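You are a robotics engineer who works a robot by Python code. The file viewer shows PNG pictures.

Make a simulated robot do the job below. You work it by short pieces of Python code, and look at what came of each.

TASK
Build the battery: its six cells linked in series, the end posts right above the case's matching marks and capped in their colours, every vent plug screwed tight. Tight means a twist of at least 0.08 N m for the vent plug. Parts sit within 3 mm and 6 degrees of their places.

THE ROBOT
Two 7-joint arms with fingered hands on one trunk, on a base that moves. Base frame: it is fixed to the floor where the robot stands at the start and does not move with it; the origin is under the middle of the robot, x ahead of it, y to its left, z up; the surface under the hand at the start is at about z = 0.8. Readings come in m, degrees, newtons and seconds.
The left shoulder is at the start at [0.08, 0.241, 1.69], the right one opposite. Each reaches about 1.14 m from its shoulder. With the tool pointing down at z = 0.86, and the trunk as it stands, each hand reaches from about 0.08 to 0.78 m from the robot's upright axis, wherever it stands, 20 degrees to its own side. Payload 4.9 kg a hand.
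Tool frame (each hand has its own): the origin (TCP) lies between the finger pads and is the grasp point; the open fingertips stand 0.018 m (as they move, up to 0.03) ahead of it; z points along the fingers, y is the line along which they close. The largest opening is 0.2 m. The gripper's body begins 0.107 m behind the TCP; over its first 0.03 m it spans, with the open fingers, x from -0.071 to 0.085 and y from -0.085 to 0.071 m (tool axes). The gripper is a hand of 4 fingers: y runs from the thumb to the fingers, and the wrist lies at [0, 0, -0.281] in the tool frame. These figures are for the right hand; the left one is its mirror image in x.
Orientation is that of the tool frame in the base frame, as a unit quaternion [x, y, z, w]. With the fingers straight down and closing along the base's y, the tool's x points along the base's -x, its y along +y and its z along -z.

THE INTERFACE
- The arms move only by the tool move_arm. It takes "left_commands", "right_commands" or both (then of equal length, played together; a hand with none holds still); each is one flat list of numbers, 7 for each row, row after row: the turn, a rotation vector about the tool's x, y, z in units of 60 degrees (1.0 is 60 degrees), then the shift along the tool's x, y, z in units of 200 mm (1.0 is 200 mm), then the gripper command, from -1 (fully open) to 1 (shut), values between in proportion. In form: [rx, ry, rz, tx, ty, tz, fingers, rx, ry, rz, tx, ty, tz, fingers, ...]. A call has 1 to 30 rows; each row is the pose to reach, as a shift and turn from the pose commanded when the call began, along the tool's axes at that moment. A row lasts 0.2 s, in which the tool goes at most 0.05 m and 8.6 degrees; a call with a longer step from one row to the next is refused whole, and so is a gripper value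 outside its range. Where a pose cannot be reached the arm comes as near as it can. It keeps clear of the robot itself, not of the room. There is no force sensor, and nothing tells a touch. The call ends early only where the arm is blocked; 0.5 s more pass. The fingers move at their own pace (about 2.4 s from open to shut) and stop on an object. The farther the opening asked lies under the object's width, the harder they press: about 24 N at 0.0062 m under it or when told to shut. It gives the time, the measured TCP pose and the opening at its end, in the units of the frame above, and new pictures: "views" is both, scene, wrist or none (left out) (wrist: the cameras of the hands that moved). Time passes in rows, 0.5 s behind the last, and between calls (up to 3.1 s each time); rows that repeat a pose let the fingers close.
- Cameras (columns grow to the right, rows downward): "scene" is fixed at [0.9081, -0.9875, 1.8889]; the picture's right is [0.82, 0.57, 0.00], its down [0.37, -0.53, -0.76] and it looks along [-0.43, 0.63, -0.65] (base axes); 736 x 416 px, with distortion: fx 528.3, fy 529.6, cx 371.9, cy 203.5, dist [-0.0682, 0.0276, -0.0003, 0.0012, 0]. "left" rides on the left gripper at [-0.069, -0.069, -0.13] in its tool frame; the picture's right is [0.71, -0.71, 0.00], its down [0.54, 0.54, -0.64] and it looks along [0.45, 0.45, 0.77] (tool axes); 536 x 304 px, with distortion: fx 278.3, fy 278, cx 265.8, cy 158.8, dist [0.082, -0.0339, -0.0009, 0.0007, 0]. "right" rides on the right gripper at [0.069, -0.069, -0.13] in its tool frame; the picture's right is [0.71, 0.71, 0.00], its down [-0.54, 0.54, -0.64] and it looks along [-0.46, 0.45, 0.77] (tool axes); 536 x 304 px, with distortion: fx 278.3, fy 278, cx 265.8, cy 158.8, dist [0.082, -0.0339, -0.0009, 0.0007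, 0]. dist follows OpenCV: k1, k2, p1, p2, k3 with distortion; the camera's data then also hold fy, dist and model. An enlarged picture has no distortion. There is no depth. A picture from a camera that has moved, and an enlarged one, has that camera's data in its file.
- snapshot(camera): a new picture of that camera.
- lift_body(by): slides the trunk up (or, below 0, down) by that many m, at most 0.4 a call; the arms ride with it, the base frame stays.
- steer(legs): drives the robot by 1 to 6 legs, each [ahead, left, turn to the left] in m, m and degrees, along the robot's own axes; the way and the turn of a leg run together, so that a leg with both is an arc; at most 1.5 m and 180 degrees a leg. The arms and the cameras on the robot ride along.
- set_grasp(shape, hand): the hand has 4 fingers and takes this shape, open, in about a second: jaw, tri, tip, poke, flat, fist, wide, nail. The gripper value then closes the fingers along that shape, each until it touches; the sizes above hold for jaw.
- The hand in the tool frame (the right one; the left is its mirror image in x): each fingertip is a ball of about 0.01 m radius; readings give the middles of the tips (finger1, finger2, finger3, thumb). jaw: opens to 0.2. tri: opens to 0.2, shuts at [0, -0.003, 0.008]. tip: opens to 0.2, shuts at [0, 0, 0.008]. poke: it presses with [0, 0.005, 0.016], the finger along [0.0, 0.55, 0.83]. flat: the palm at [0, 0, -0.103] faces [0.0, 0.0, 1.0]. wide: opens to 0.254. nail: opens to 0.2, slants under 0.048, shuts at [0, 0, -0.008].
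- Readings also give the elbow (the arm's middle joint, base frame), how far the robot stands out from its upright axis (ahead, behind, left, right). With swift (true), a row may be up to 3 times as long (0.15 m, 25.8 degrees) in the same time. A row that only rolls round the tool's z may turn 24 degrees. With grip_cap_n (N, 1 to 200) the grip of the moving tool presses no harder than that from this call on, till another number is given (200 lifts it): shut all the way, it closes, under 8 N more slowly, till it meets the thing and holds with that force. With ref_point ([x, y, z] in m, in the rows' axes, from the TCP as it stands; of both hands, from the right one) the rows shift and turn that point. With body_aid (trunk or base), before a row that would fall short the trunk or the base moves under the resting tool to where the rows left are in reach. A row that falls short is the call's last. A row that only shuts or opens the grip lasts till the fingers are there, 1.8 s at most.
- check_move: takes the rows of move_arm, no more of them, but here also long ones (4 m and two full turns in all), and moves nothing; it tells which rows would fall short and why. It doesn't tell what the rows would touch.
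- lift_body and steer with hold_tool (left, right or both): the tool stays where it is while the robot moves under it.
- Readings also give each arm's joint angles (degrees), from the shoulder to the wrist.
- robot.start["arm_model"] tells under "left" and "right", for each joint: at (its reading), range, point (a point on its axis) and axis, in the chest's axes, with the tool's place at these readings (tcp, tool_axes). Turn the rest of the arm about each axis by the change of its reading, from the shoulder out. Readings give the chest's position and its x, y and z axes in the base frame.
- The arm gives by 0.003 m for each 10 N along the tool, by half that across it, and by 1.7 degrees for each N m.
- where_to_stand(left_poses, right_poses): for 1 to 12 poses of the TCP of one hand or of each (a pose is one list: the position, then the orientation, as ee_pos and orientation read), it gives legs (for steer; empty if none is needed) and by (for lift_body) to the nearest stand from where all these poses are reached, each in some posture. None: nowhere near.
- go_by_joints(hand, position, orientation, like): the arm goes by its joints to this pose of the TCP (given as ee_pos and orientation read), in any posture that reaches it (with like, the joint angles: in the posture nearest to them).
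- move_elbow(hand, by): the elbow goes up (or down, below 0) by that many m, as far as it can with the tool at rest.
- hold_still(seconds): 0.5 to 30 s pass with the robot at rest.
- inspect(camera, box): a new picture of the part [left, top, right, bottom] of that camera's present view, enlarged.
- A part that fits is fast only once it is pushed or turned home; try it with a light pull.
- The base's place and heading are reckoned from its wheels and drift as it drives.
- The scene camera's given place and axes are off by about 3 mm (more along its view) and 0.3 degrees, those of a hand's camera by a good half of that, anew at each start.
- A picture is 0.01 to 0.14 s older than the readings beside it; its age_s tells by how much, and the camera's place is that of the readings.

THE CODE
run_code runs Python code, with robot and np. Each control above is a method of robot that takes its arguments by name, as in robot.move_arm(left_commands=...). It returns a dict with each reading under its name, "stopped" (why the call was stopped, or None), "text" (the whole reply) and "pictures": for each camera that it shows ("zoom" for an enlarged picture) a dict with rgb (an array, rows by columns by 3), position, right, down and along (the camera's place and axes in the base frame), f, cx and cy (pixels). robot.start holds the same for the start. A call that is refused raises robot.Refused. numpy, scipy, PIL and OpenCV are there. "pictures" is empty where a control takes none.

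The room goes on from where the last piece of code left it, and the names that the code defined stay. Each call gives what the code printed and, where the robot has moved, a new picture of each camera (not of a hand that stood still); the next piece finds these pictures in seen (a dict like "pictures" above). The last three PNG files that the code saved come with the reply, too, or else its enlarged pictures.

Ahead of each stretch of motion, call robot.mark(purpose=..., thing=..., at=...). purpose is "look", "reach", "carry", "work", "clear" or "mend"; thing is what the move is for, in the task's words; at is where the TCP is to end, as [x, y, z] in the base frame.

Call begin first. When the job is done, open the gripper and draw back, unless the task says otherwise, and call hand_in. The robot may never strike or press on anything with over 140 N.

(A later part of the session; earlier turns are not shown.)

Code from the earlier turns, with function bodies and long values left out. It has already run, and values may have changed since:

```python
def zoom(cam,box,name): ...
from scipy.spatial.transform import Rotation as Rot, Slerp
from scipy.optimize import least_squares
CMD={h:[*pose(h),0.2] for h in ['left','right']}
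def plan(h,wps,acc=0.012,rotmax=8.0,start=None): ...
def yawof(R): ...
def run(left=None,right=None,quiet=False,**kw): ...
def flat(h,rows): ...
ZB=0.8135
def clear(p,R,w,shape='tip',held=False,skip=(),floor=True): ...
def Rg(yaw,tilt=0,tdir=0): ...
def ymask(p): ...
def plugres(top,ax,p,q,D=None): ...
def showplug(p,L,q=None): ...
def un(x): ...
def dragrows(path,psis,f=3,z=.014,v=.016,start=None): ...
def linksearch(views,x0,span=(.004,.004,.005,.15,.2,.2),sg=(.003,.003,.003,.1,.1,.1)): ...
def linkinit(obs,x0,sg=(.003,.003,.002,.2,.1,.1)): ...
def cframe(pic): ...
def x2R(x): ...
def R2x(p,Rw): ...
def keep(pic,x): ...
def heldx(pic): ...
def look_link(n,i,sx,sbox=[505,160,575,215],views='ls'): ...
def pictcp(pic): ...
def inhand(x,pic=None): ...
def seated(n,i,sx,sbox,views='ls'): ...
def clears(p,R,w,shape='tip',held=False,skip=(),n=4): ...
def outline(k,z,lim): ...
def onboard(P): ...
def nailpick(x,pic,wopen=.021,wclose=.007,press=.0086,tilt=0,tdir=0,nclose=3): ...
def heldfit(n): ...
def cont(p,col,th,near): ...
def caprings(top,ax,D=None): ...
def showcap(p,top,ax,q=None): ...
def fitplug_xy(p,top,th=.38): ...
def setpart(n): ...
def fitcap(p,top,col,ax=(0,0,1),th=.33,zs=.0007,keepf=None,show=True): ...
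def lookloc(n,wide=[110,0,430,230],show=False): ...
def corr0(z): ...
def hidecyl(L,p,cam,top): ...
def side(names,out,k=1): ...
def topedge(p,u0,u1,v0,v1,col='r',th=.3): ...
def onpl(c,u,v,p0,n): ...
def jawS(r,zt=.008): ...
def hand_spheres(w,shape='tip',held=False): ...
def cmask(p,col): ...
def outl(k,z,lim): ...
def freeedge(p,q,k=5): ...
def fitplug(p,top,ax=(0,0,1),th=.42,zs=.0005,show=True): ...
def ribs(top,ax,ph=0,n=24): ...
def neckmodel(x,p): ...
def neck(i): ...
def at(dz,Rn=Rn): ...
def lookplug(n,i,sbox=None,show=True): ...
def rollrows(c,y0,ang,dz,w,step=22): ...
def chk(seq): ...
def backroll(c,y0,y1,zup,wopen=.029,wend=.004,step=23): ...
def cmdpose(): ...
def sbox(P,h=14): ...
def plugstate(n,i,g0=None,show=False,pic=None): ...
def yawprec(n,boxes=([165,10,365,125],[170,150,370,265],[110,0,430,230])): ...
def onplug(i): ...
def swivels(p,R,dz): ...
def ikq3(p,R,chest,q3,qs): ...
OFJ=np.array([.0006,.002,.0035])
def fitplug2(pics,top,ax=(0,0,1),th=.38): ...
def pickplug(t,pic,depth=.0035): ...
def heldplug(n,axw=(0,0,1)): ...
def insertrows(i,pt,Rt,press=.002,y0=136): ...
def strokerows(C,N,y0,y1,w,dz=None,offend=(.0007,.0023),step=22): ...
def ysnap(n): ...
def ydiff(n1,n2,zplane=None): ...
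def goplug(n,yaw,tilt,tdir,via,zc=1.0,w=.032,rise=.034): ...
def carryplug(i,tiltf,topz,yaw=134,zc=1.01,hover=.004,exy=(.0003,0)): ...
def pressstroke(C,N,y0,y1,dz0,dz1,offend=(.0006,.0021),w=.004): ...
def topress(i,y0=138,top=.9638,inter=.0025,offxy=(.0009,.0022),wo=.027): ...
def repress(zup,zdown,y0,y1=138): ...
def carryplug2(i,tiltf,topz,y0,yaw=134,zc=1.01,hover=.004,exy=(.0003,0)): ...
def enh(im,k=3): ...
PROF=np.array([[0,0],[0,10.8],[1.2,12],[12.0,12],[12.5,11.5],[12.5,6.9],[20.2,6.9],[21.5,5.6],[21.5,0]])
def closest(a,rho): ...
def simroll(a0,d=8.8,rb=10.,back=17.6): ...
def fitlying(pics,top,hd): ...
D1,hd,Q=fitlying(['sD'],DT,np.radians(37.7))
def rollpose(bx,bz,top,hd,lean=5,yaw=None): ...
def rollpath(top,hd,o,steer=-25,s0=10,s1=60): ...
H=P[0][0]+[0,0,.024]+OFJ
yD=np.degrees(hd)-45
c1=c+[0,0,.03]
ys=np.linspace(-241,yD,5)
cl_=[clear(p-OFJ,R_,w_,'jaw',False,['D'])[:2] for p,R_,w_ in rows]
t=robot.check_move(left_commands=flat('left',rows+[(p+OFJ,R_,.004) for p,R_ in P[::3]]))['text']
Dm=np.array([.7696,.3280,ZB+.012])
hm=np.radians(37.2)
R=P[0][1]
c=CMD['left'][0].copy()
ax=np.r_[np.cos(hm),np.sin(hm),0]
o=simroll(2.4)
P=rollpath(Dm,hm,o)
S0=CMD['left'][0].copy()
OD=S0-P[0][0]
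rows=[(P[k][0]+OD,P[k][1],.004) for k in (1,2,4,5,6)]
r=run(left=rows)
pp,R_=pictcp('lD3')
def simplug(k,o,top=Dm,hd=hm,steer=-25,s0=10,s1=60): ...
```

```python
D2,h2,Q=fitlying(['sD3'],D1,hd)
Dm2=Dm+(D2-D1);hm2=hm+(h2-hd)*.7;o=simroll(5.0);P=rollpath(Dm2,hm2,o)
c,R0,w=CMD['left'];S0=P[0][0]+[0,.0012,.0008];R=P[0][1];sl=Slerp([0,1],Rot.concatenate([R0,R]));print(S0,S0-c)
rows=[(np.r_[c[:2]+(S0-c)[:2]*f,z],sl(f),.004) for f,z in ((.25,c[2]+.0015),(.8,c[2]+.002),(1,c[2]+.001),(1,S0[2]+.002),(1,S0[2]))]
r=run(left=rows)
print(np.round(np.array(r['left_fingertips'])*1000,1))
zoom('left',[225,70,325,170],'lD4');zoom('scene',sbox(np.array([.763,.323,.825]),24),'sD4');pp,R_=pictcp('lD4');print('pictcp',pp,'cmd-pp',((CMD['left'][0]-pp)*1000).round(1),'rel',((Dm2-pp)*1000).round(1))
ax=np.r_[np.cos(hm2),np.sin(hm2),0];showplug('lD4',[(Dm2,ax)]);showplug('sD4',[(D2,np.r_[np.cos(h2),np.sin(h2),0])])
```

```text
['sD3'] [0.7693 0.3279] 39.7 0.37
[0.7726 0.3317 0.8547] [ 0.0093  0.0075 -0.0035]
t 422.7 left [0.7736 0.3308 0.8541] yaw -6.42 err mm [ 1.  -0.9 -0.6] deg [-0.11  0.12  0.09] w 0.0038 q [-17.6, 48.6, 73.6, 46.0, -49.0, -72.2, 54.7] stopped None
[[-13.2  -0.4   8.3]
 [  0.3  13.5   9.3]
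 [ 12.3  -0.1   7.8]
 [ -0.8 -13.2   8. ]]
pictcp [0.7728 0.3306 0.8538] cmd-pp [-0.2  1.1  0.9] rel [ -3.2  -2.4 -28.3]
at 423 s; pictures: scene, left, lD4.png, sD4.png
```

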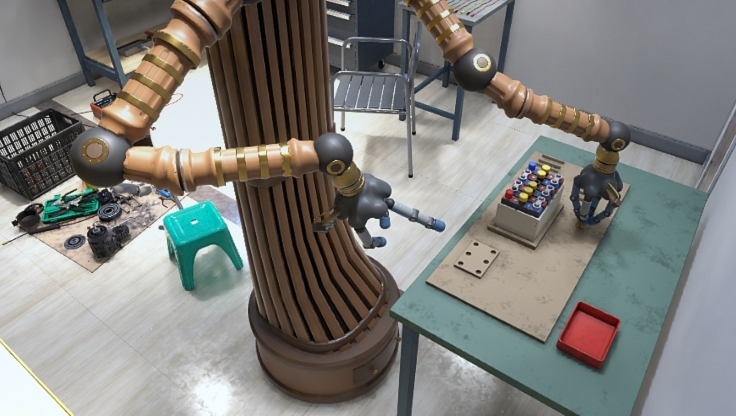

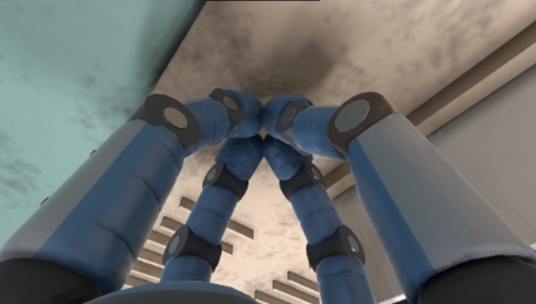

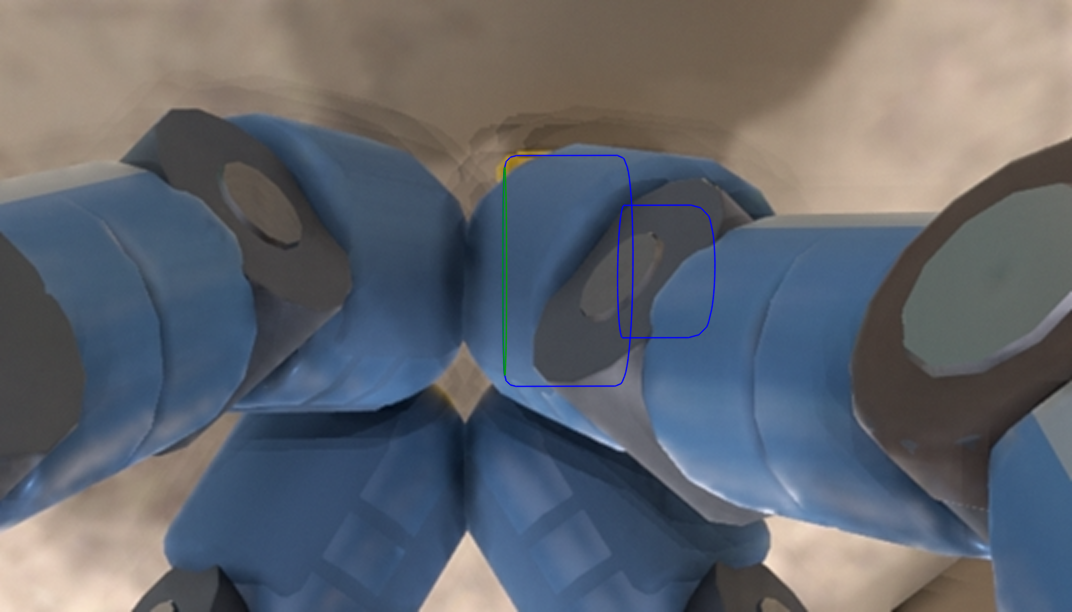

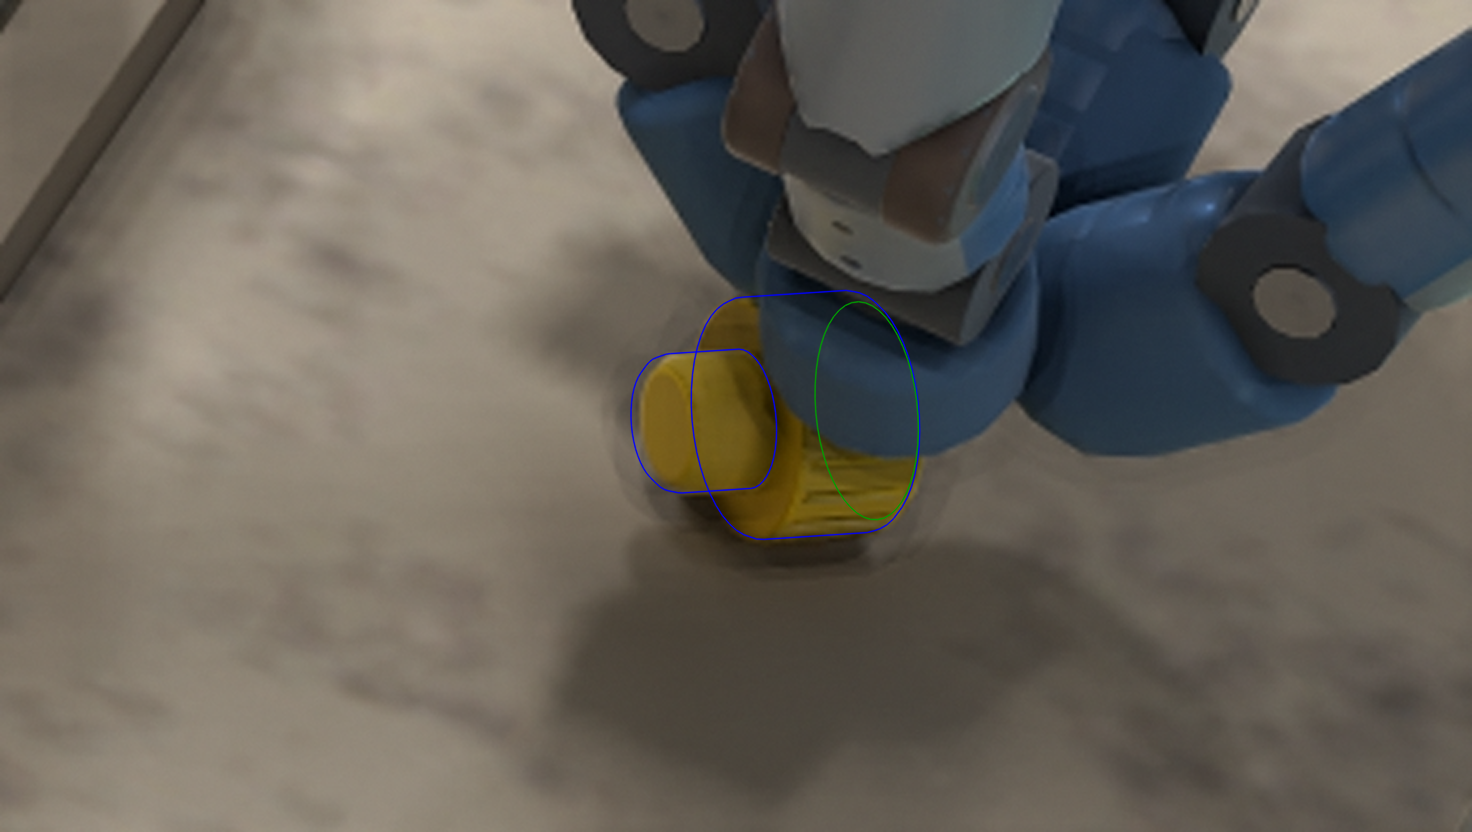

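```python
o=simroll(5.5);P=rollpath(Dm2,hm2,o,s0=15,s1=65);S0=CMD['left'][0].copy();OD=S0-P[0][0]
def rr(k,fz=.45):
    p=P[k][0]+OD;dz=P[k][0][2]-P[0][0][2];p[2]=S0[2]+(dz*fz if dz>0 else dz);return (p,P[k][1],.004)
r=run(left=[rr(k) for k in (1,2,4,6,7)])
print(np.round(np.array(r['left_fingertips'])*1000,1))
zoom('left',[225,70,325,170],'lD5');zoom('scene',sbox(np.array([.763,.323,.825]),24),'sD5');pp,R_=pictcp('lD5');print('pictcp',pp,'cmd-pp',((CMD['left'][0]-pp)*1000).round(1))
sp=simplug(7,o,Dm2,hm2,s0=15,s1=65);showplug('lD5',[sp]);showplug('sD5',[sp])
```

```text
t 424.0 left [0.7619 0.3197 0.8525] yaw -16.55 err mm [ 0.2 -1.5 -2.9] deg [ 0.23 -0.03 -0.04] w 0.0037 q [-21.8, 47.0, 74.9, 51.3, -47.3, -73.6, 43.7] stopped None
[[-13.2  -0.4   8.3]
 [  0.3  13.5   9.3]
 [ 13.2   0.4   9.6]
 [ -0.8 -13.2   8. ]]
pictcp [0.7618 0.32   0.853 ] cmd-pp [-0.1  1.2  2.4]
at 424 s; pictures: scene, left, lD5.png, sD5.png
```

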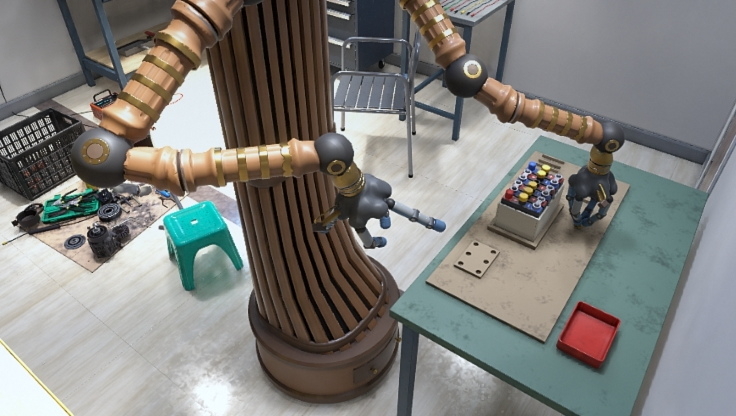

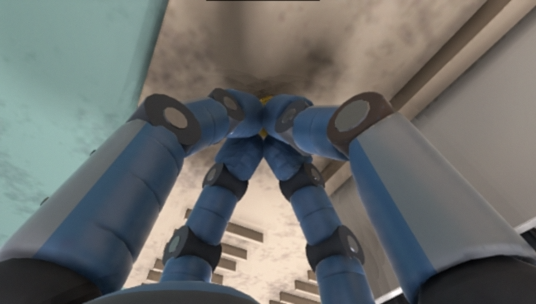

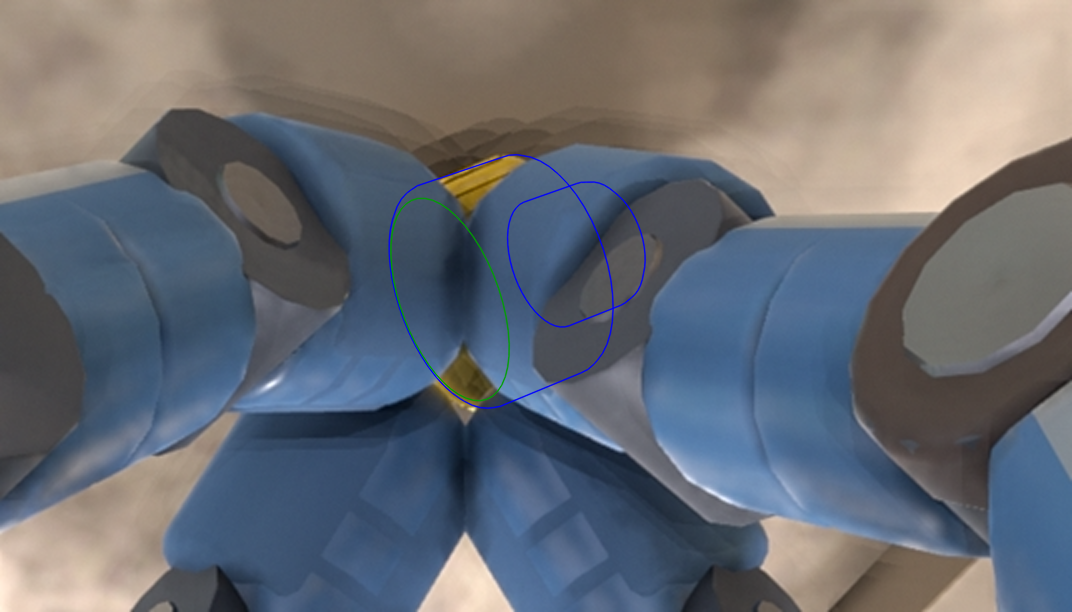

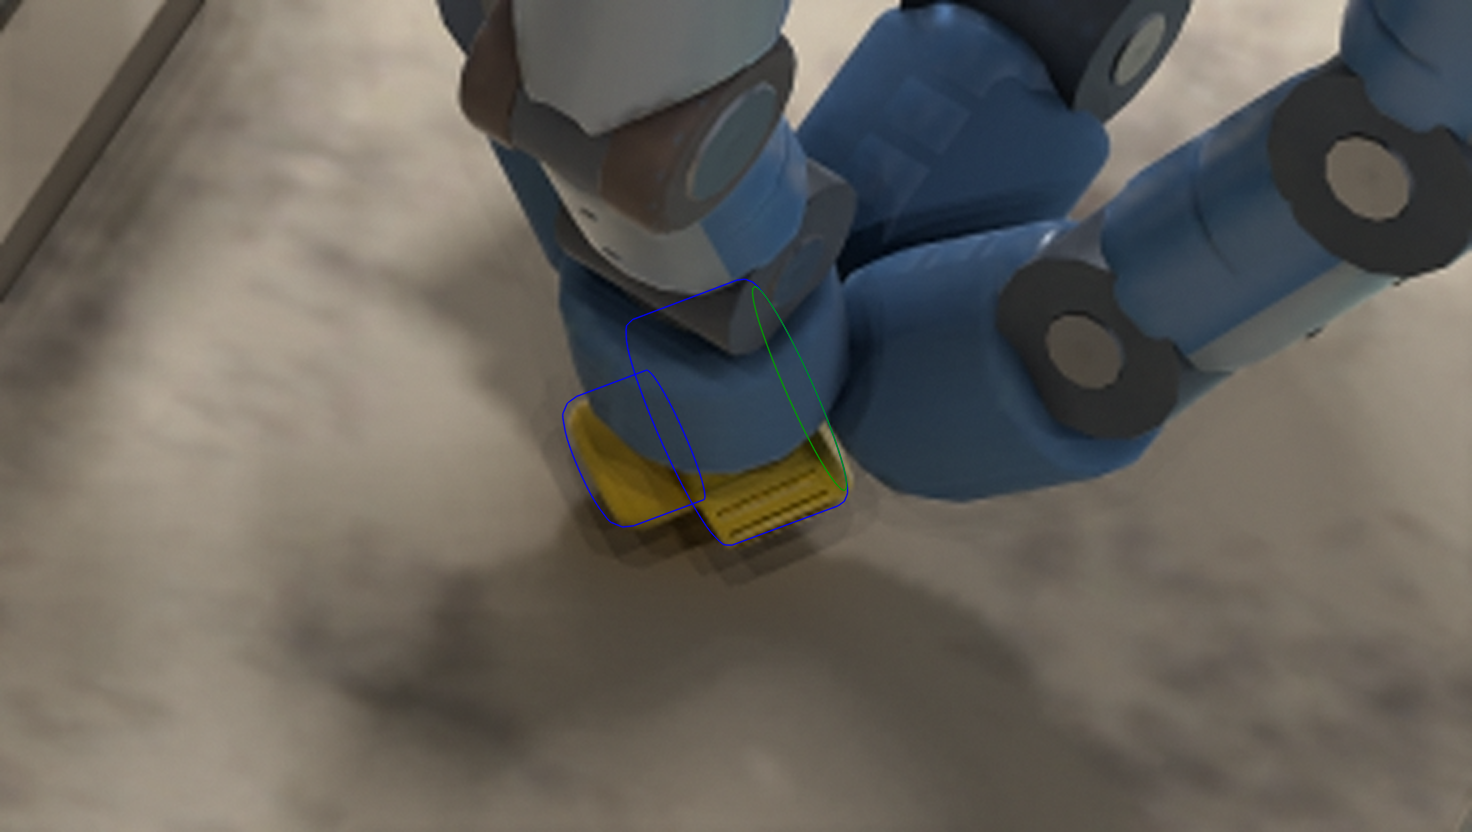

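```python
def tiltpose(x):
    th=x[3];ax=np.r_[np.cos(x[2])*np.cos(th),np.sin(x[2])*np.cos(th),np.sin(th)];z=(PROF[:,0]*np.sin(th)+PROF[:,1]*np.cos(th)).max()/1000
    return np.r_[x[:2],ZB+z],ax
def fittilt(pics,top,hd,th,thr=.4):
    Q={}
    for p in pics: q=cont(p,'y',thr,top-[0,0,.006]);Q[p]=q[freeedge(p,q)]
    f=lambda x:np.concatenate([plugres(*tiltpose(x),p,q) for p,q in Q.items()])
    x=np.r_[top[:2],hd,th]
    for fs in (3,.7): x=(r_:=least_squares(f,x,loss='cauchy',f_scale=fs,x_scale=[.001,.001,.05,.05])).x
    print(pics,tiltpose(x)[0].round(4),np.degrees(x[2:]).round(1),np.median(np.abs(r_.fun)).round(2),{p:len(q) for p,q in Q.items()});return x,Q
def ballrel(x,pic):
    top,ax=tiltpose(x);pp,R_=pictcp(pic);u=-np.r_[np.cos(x[2]),np.sin(x[2]),0];v=np.cross([0,0,1],u)
    for nm,t in (('f1',(-.0128,0)),('f2',(0,.0128)),('f3',(.0128,0)),('th',(0,-.0128))):
        b=pp+R_.apply([t[0]+.0003,t[1]-.0005,.0084]);d=b-top;a=-d@ax*1000;rho=np.linalg.norm(d+ax*a/1000)*1000
        print(nm,'fwd',round(d@u*1000,1),'lat',round(d@v*1000,1),'z',round((b[2]-ZB)*1000,1),'axial',round(a,1),'gap',round(closest(a,rho)[0]-10,1))
x5,Q=fittilt(['sD5','lD5'],sp[0],hm2-np.radians(10),np.radians(33));ballrel(x5,'lD5')
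showplug('sD5',[tiltpose(x5)],Q['sD5']);showplug('lD5',[tiltpose(x5)],Q['lD5'])
print('start:');ballrel(np.r_[Dm2[:2]+[.0005,.0004],hm2,0],'lD4')
```

```text
['sD5', 'lD5'] [0.7637 0.3226 0.83  ] [35.7 31.5] 0.83 {'sD5': 135, 'lD5': 21}
f1 fwd -4.2 lat 11.1 z 31.1 axial -11.2 gap 2.0
f2 fwd -6.5 lat -6.9 z 31.2 axial -13.2 gap 3.2
f3 fwd 11.5 lat -9.2 z 31.1 axial 2.1 gap -1.4
th fwd 13.8 lat 8.8 z 31.1 axial 4.1 gap -0.5
start:
f1 fwd -11.9 lat 9.3 z 31.9 axial -11.9 gap 6.3
f2 fwd -11.8 lat -8.8 z 31.9 axial -11.8 gap 6.1
f3 fwd 6.3 lat -8.8 z 31.9 axial 6.3 gap -0.2
th fwd 6.3 lat 9.3 z 31.9 axial 6.3 gap -0.0
at 424 s; pictures: sD5.png, lD5.png
```

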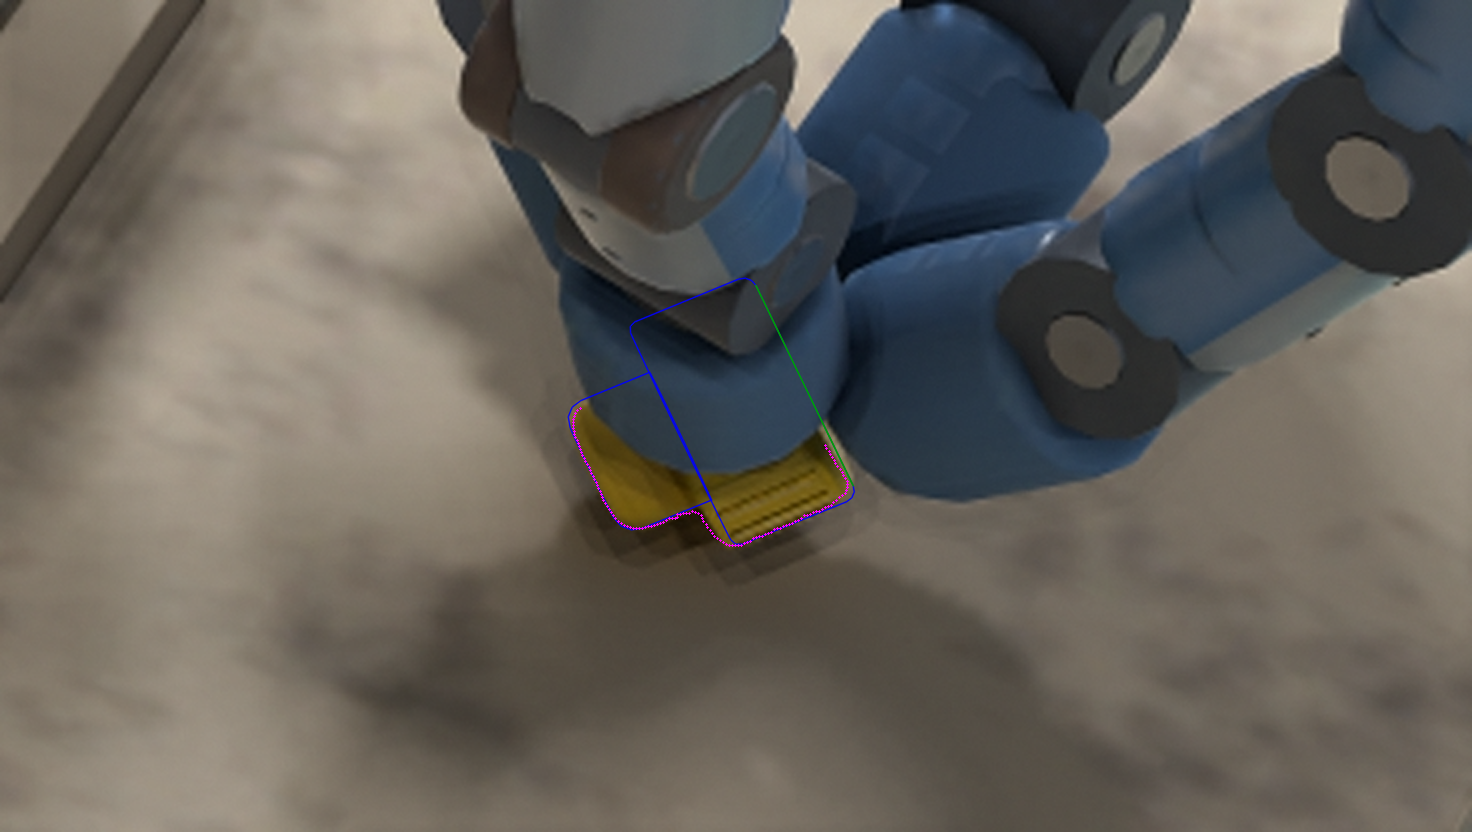

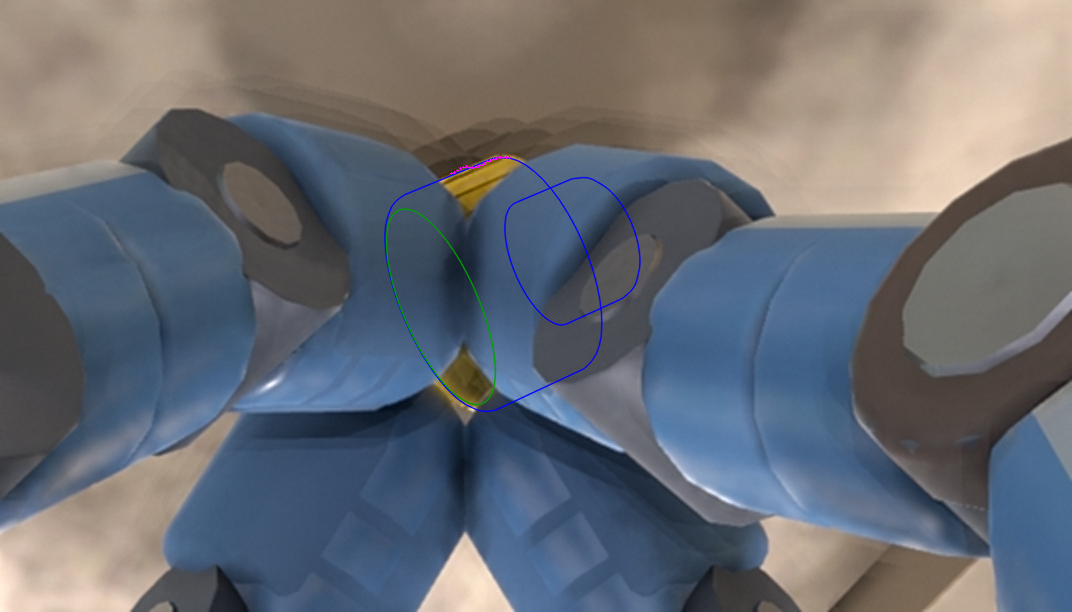

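```python
from scipy.optimize import brentq
def simroll2(fwd,th0=31.5,d=9.0,rb=9.6,back=18.):
    th=np.radians(th0);O=np.array([0.,(PROF[:,0]*np.sin(th)+PROF[:,1]*np.cos(th)).max()]);out=[];dt=np.radians(.1);Bc=None
    for k in range(int((90-th0)*10)+1):
        e=np.array([np.cos(th),-np.sin(th)]);n=np.array([np.sin(th),np.cos(th)]);V=O+np.outer(PROF[:,0],e)-np.outer(PROF[:,1],n);j=6+np.argmin(V[6:8,1]);P=V[j]
        def con(B_):
            a=(B_-O)@e;h=(B_-O)@n;rho=np.hypot(h,d);ds,c=closest(a,rho);return ds-rb,O+c[0]*e+c[1]*h/rho*n,c,d-c[1]*d/rho
        if Bc is None: Bc=np.array([fwd,brentq(lambda z:con(np.array([fwd,z]))[0],27,45)])
        g,Cp_,c,nl=con(Bc);gr=con(Bc-[back,0])[0];com=O+8.2*e;F=(Cp_-P)/np.linalg.norm(Cp_-P);nn=(Bc-Cp_)/rb
        if k%50==0: out.append((th0+k/10,*Bc,np.degrees(np.arctan2(P[0]-Cp_[0],Cp_[1]-P[1])),np.tan(np.arccos(np.clip(F@nn,0,1))),gr,com[0]-P[0],c[0],c[1],O[0],O[1],P[0]))
        rot=lambda X:np.array([X[1]-P[1],-(X[0]-P[0])])*dt
        Bc=Bc+rot(Cp_);O=O+rot(O);th+=dt
    return np.array(out)
for fw in (4,6,8,12.7):
    o2=simroll2(fw);print(fw,'(th,x,z,force angle,mu needed,rear gap,com-pivot)');print(o2[:,:7].round(1).T)
```

```text
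4 (th,x,z,force angle,mu needed,rear gap,com-pivot)
[[ 31.5  36.5  41.5  46.5  51.5  56.5  61.5  66.5  71.5  76.5  81.5  86.5]
 [  4.    6.2   8.4  10.6  12.9  15.2  17.4  19.7  21.9  24.   26.1  28.1]
 [ 33.5  34.1  34.5  34.8  35.1  35.1  35.   34.7  34.3  33.6  32.8  31.8]
 [ 15.9  12.3   8.9   8.9   4.1  -0.7  -5.4 -10.1 -14.7 -19.2 -23.7 -28.1]
 [  0.4   0.4   0.4   0.4   0.4   0.3   0.3   0.4   0.4   0.4   0.4   0.5]
 [ 11.2  10.9  10.4   9.8   9.1   8.2   7.3   6.2   5.    3.7   2.4   1.1]
 [ -6.6  -5.5  -4.4  -5.1  -3.9  -2.7  -1.4  -0.2   1.1   2.3   3.6   4.8]]
6 (th,x,z,force angle,mu needed,rear gap,com-pivot)
[[ 31.5  36.5  41.5  46.5  51.5  56.5  61.5  66.5  71.5  76.5  81.5  86.5]
 [  6.    8.2  10.4  12.7  14.9  17.2  19.5  21.7  23.9  26.1  28.2  30.2]
 [ 33.9  34.4  34.7  34.9  35.1  35.1  34.9  34.6  34.1  33.4  32.5  31.5]
 [ 15.6  10.7   5.9   5.3   2.   -1.4  -6.  -10.8 -15.6 -20.3 -24.9 -29.5]
 [  0.5   0.4   0.4   0.4   0.4   0.4   0.4   0.3   0.3   0.3   0.4   0.4]
 [  9.8   9.5   9.    8.5   7.8   7.1   6.2   5.2   4.2   3.    1.8   0.5]
 [ -6.6  -5.5  -4.4  -5.1  -3.9  -2.7  -1.4  -0.2   1.1   2.3   3.6   4.8]]
8 (th,x,z,force angle,mu needed,rear gap,com-pivot)
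[[ 31.5  36.5  41.5  46.5  51.5  56.5  61.5  66.5  71.5  76.5  81.5  86.5]
 [  8.   10.2  12.4  14.7  17.   19.2  21.5  23.7  25.9  28.1  30.2  32.2]
 [ 33.8  34.3  34.6  34.8  34.9  34.8  34.5  34.1  33.6  32.8  31.9  30.9]
 [ 15.5  10.5   5.6   4.7  -0.2  -5.   -9.  -12.4 -16.1 -20.9 -25.7 -30.4]
 [  0.7   0.6   0.5   0.5   0.4   0.4   0.4   0.4   0.4   0.4   0.3   0.3]
 [  8.1   7.8   7.5   7.    6.4   5.7   4.9   4.    3.    2.    0.9  -0.3]
 [ -6.6  -5.5  -4.4  -5.1  -3.9  -2.7  -1.4  -0.2   1.1   2.3   3.6   4.8]]
12.7 (th,x,z,force angle,mu needed,rear gap,com-pivot)
[[ 31.5  36.5  41.5  46.5  51.5  56.5  61.5  66.5  71.5  76.5  81.5  86.5]
 [ 12.7  14.9  17.1  19.3  21.6  23.9  26.2  28.4  30.5  32.6  34.7  36.6]
 [ 31.7  32.2  32.4  32.6  32.7  32.6  32.2  31.7  31.   30.1  29.1  27.9]
 [ 12.7   9.    5.1   4.4  -0.6  -5.6 -10.5 -15.5 -20.4 -25.3 -30.3 -35.1]
 [  1.2   1.2   1.3   1.3   1.1   0.9   0.8   0.7   0.6   0.5   0.5   0.4]
 [  3.2   2.9   2.6   2.2   1.8   1.3   0.6  -0.1  -0.8  -1.7  -2.6  -3.6]
 [ -6.6  -5.5  -4.4  -5.1  -3.9  -2.7  -1.4  -0.2   1.1   2.3   3.6   4.8]]
at 424 s; pictures: none, as the robot has not moved
```

```python
o2=simroll2(6.2);top5,ax5=tiltpose(x5);h5=x5[2];u5=-np.r_[np.cos(h5),np.sin(h5),0];R5=Rg(np.degrees(h5)-45)
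tp=lambda bx,bz:np.r_[top5[:2],ZB]+u5*(bx-9.05)/1000+[0,0,bz/1000]-R5.apply([.0003,-.0005,.0084])
print([(o2[k,0],clears(tp(*o2[k,1:3]),R5,.005,'jaw',False,['D'],n=1)[0][:2]) for k in (0,7,8,9,10,11)])
c,R0,w=CMD['left'];S1=tp(*o2[0,1:3])+[-.0002,.0011,.0026-.0022];print(S1,S1-c);sl=Slerp([0,1],Rot.concatenate([R0,R5]))
rows=[(np.r_[c[:2]+(S1-c)[:2]*f,z],sl(f),.004) for f,z in ((0,c[2]+.003),(.2,c[2]+.0055),(.9,c[2]+.006),(1,S1[2]+.0035),(1,S1[2]+.0015),(1,S1[2]))]
r=run(left=rows)
print(np.round(np.array(r['left_fingertips'])*1000,1))
zoom('left',[225,70,325,170],'lD6');zoom('scene',sbox(np.array([.763,.323,.825]),24),'sD6');pp,R_=pictcp('lD6');print('pictcp',pp,'cmd-pp',((CMD['left'][0]-pp)*1000).round(1))
x6,Q=fittilt(['sD6','lD6'],top5,h5,x5[3]);ballrel(x6,'lD6')
showplug('sD6',[tiltpose(x6)],Q['sD6']);showplug('lD6',[tiltpose(x6)],Q['lD6'])
```

```text
[(np.float64(31.5), (20.2, 'case')), (np.float64(66.5), (7.6, 'case')), (np.float64(71.5), (5.8, 'case')), (np.float64(76.5), (4.1, 'case')), (np.float64(81.5), (2.5, 'case')), (np.float64(86.5), (0.9, 'case'))]
[0.7662 0.3258 0.8562] [0.0046 0.0046 0.0008]
t 425.6 left [0.7656 0.3239 0.8544] yaw -9.29 err mm [-0.6 -1.9 -1.8] deg [ 0.01  0.11 -0.02] w 0.0037 q [-20.5, 47.9, 75.2, 49.8, -48.4, -73.2, 50.7] stopped None
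[[-13.2  -0.4   8.3]
 [  0.3  13.5   9.3]
 [ 12.1  -0.9   9.2]
 [ -0.8 -13.2   8. ]]
pictcp [0.7663 0.325  0.8542] cmd-pp [-0.1  0.8  2. ]
['sD6', 'lD6'] [0.7651 0.3226 0.8298] [31.8 28.3] 1.59 {'sD6': 165, 'lD6': 31}
f1 fwd -11.4 lat 7.2 z 32.3 axial -17.6 gap 7.6
f2 fwd -10.2 lat -10.9 z 32.3 axial -16.6 gap 7.0
f3 fwd 7.9 lat -9.7 z 32.3 axial -0.7 gap -1.5
th fwd 6.7 lat 8.4 z 32.3 axial -1.7 gap -2.2
at 426 s; pictures: scene, left, sD6.png, lD6.png
```

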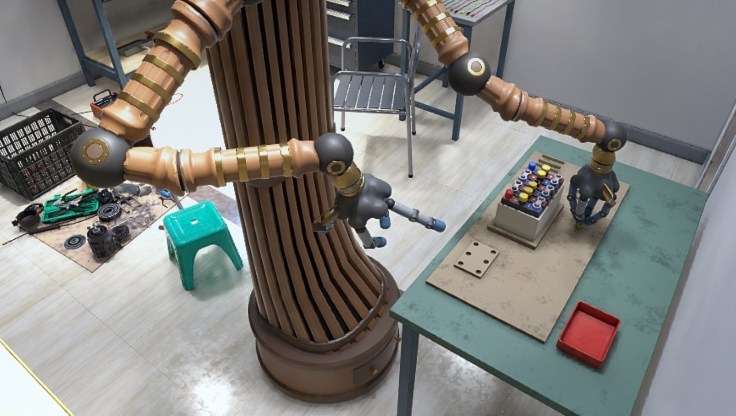

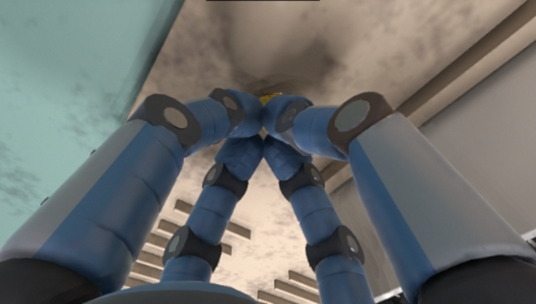

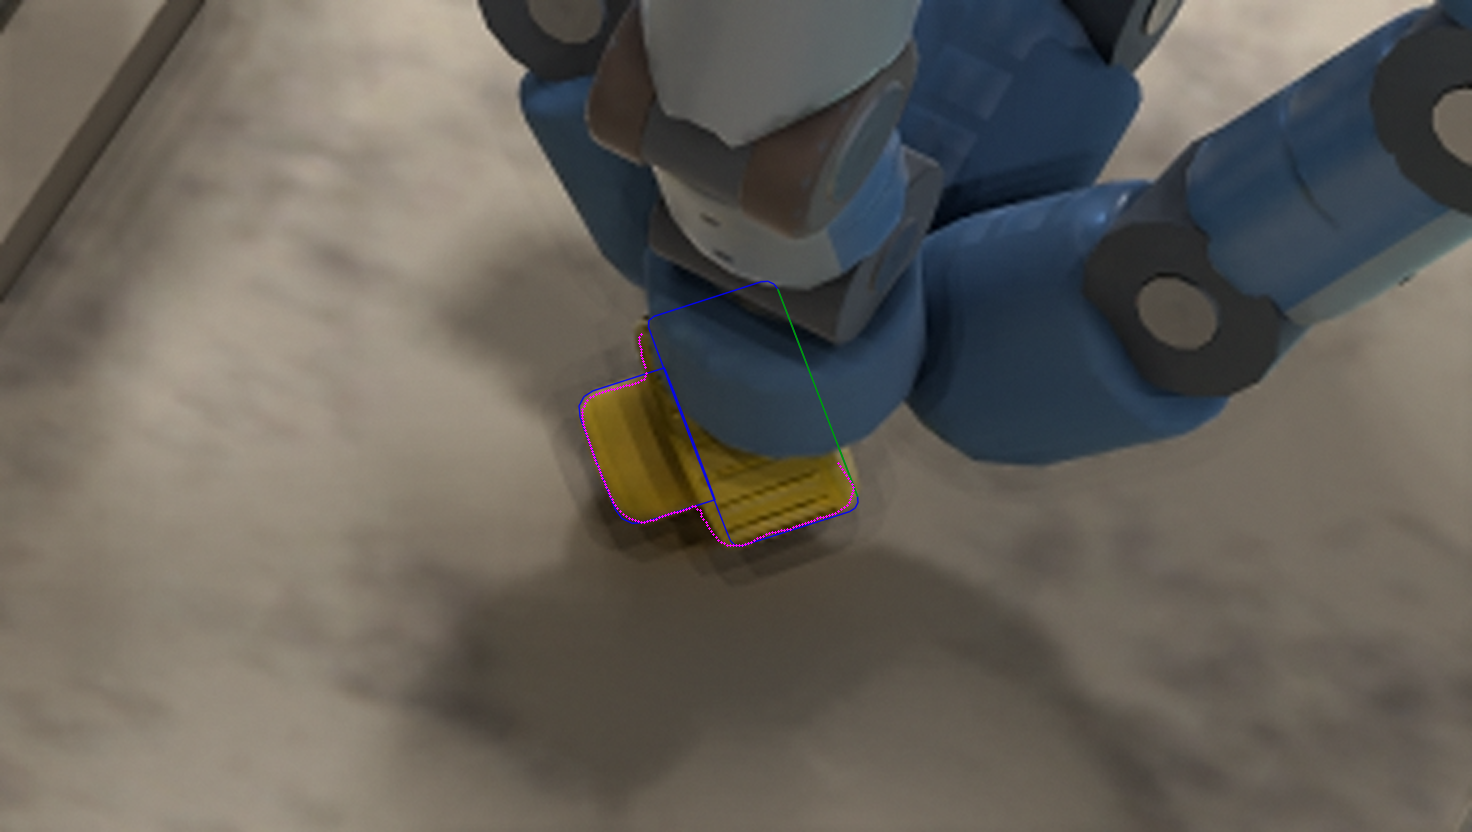

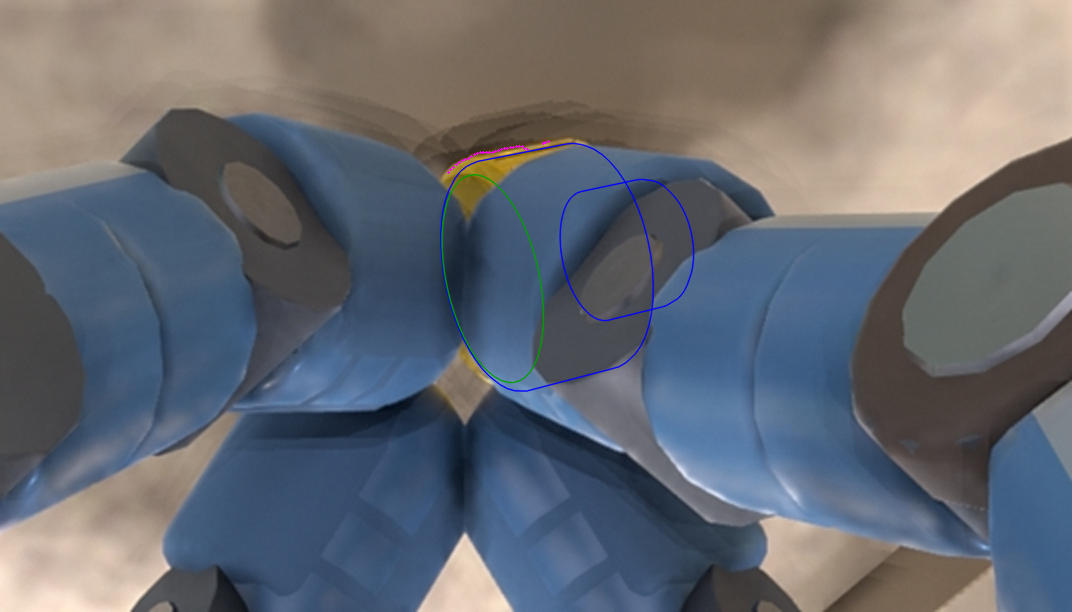

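```python
c,R,w=CMD['left'];c=c.copy();h6=np.radians(34.5);u6=-np.r_[np.cos(h6),np.sin(h6),0]
rows=[(c+u6*s/1000+[0,0,dz/1000],R,.004) for s,dz in ((.8,-1.2),(3,-1.6),(6.5,-1.5),(10.5,-1.3),(13,-1.2),(14,-1.2))]
r=run(left=rows)
print(np.round(np.array(r['left_fingertips'])*1000,1))
zoom('left',[225,70,325,170],'lD7');zoom('scene',sbox(np.array([.756,.318,.825]),24),'sD7');pp,R_=pictcp('lD7');print('pictcp',pp,'cmd-pp',((CMD['left'][0]-pp)*1000).round(1))
x7,Q=fittilt(['sD7','lD7'],tiltpose(x6)[0]+u6*.010,h6,np.radians(57));ballrel(x7,'lD7')
showplug('sD7',[tiltpose(x7)],Q['sD7']);showplug('lD7',[tiltpose(x7)],Q['lD7']);zoom('scene',sbox(np.array([.70,.31,.89]),70),'sD7w')
```

```text
t 427.3 left [0.7557 0.3172 0.8523] yaw -9.40 err mm [ 1.  -0.6 -2.7] deg [-0.11  0.01 -0.13] w 0.0034 q [-23.3, 46.7, 76.1, 53.3, -47.0, -74.2, 50.0] stopped None
[[-13.2  -0.4   8.3]
 [  0.3  13.5   9.3]
 [ 12.1  -0.9   9.2]
 [ -0.2 -11.5   8.2]]
pictcp [0.7552 0.3172 0.8539] cmd-pp [-0.5  0.6  1.1]
['sD7', 'lD7'] [0.7583 0.3147 0.8351] [ 1.6 62. ] 0.4 {'sD7': 117, 'lD7': 27}
f1 fwd -9.1 lat 0.3 z 32.0 axial -13.5 gap 3.5
f2 fwd 1.0 lat -14.7 z 32.0 axial -8.7 gap 0.1
f3 fwd 16.0 lat -4.6 z 32.0 axial -1.6 gap -1.9
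th fwd 5.9 lat 10.4 z 32.0 axial -6.4 gap -2.7
at 427 s; pictures: scene, left, sD7.png, lD7.png, sD7w.png
```

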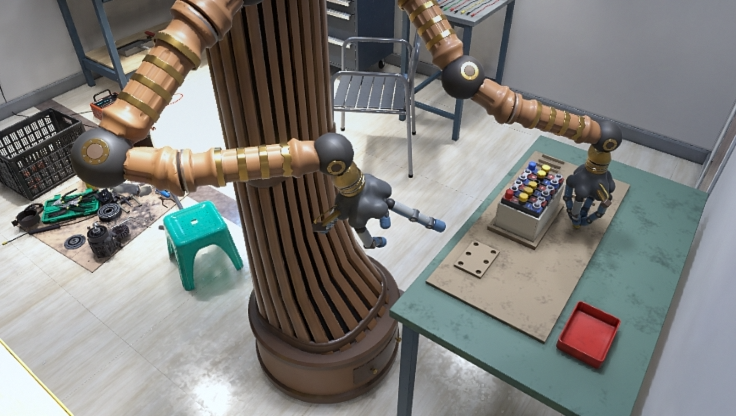

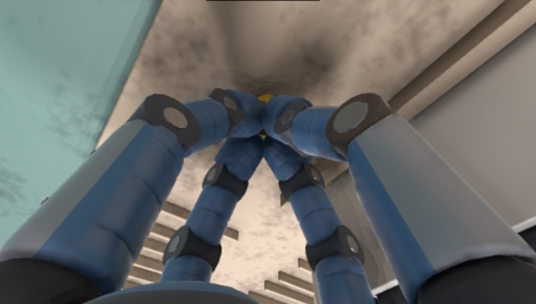

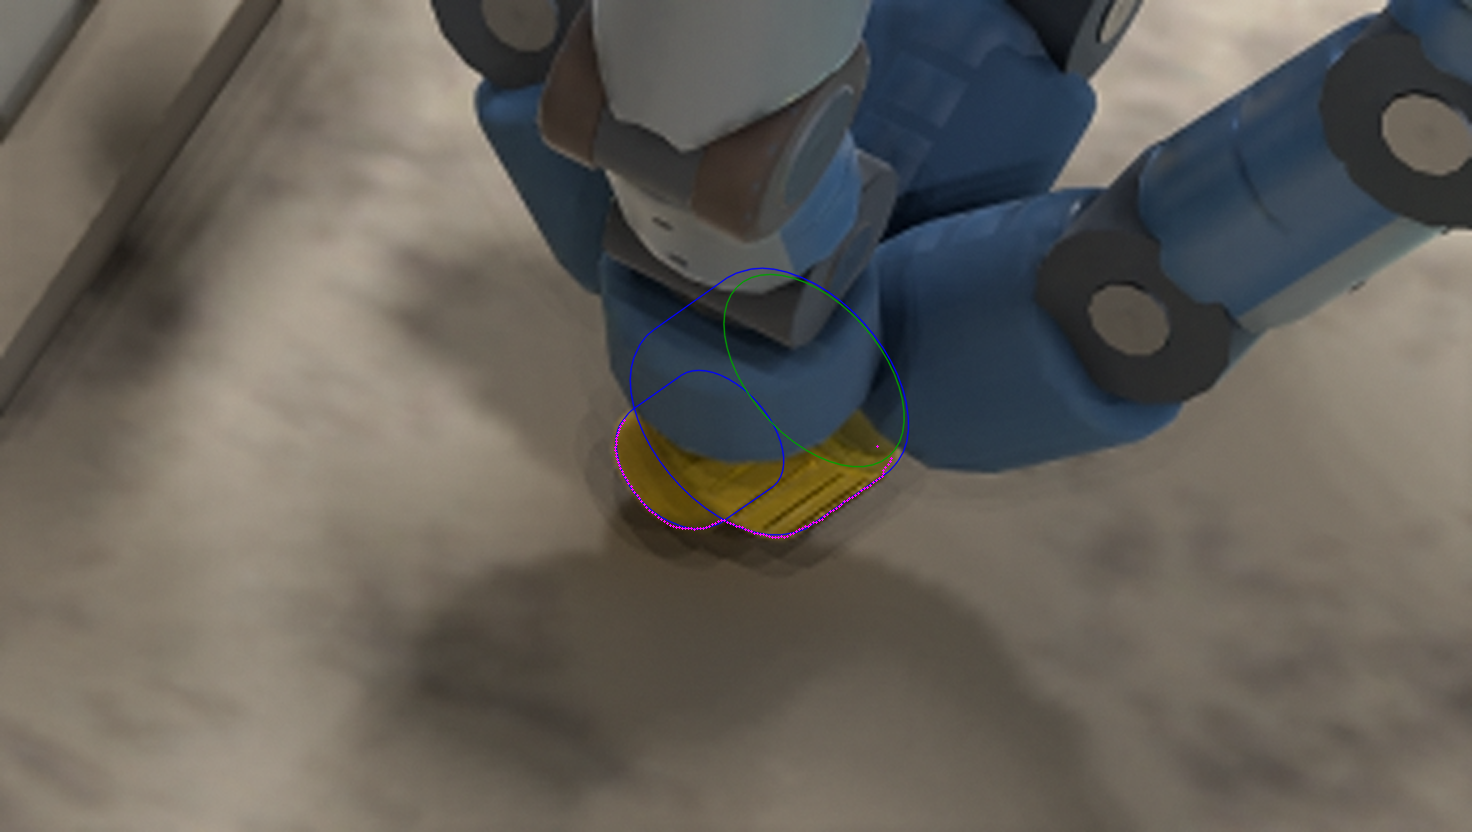

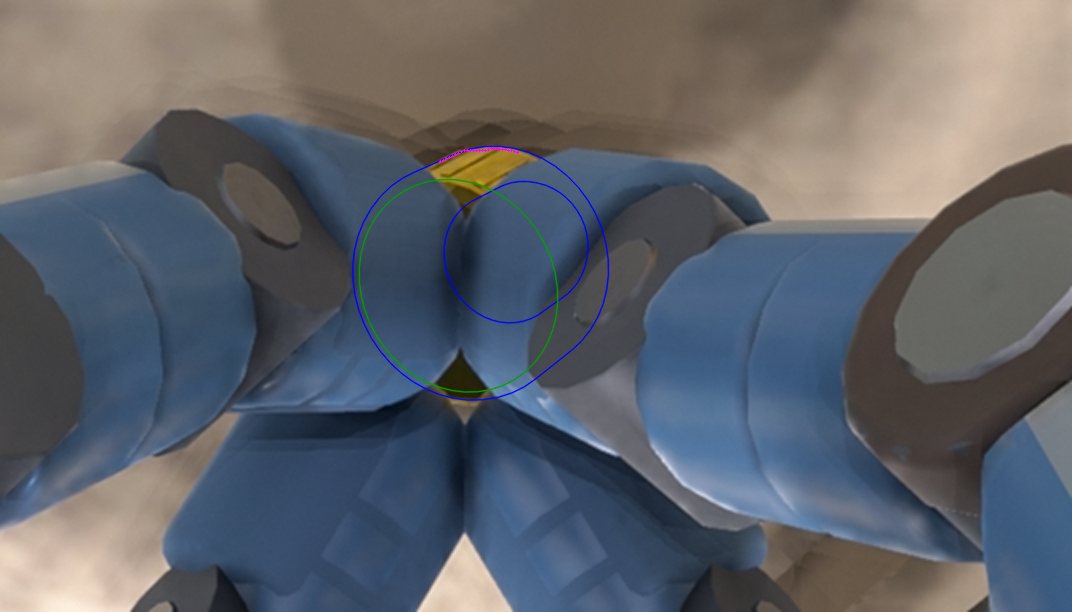

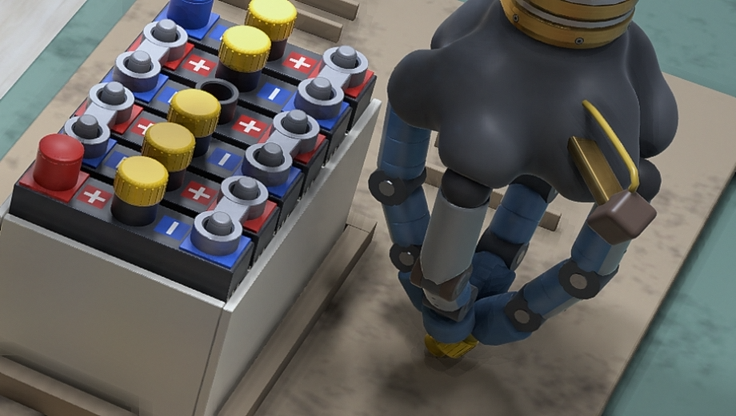

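```python
c,R,w=CMD['left'];c=c.copy();u7=np.r_[np.cos(np.radians(190)),np.sin(np.radians(190)),0];y7=yawof(R)
rows=[(c+u7*s/1000+[0,0,dz/1000],Rg(y7-a),.004) for s,dz,a in ((1.2,-.1,1),(3.5,-.4,3),(5.8,-.8,5),(7,-1.0,6))]
cl=[clears(p-[-.0005,.0006,.0011],R_,.005,'jaw',False,['D'],n=1)[0] for p,R_,w_ in rows];print(cl)
if cl[-1][0]>1.5:
    r=run(left=rows)
    print(np.round(np.array(r['left_fingertips'])*1000,1))
    zoom('left',[225,70,325,170],'lD8');zoom('scene',sbox(np.array([.756,.318,.825]),24),'sD8');pp,R_=pictcp('lD8');print('pictcp',pp,'cmd-pp',((CMD['left'][0]-pp)*1000).round(1))
    x8,Q=fittilt(['sD8','lD8'],tiltpose(x7)[0]+u7*.006,x7[2],np.radians(76));ballrel(x8,'lD8')
    showplug('sD8',[tiltpose(x8)],Q['sD8']);showplug('lD8',[tiltpose(x8)],Q['lD8'])
```

```text
[(8.1, 'case', 'f3s0'), (6.2, 'case', 'f3s0'), (4.3, 'case', 'f3s0'), (3.4, 'case', 'f3s0')]
t 428.5 left [0.7486 0.3145 0.8533] yaw -15.17 err mm [ 0.8 -2.1 -0.7] deg [-0.26 -0.2   0.1 ] w 0.0036 q [-24.5, 45.5, 75.7, 55.4, -45.1, -75.2, 43.7] stopped None
[[-13.2  -0.4   8.3]
 [  0.3  13.5   9.3]
 [ 13.1   0.    8.6]
 [  0.1 -11.6   9.8]]
pictcp [0.7486 0.3155 0.8516] cmd-pp [-0.8  1.1  2.4]
['sD8', 'lD8'] [0.7522 0.3121 0.8357] [-29.3  75.3] 0.55 {'sD8': 90, 'lD8': 29}
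f1 fwd -7.5 lat -3.7 z 29.7 axial -9.2 gap -0.8
f2 fwd 8.0 lat -13.0 z 29.6 axial -5.1 gap -2.6
f3 fwd 17.3 lat 2.5 z 29.7 axial -2.8 gap -2.1
th fwd 1.8 lat 11.8 z 29.8 axial -6.8 gap -3.0
at 428 s; pictures: scene, left, sD8.png, lD8.png
```

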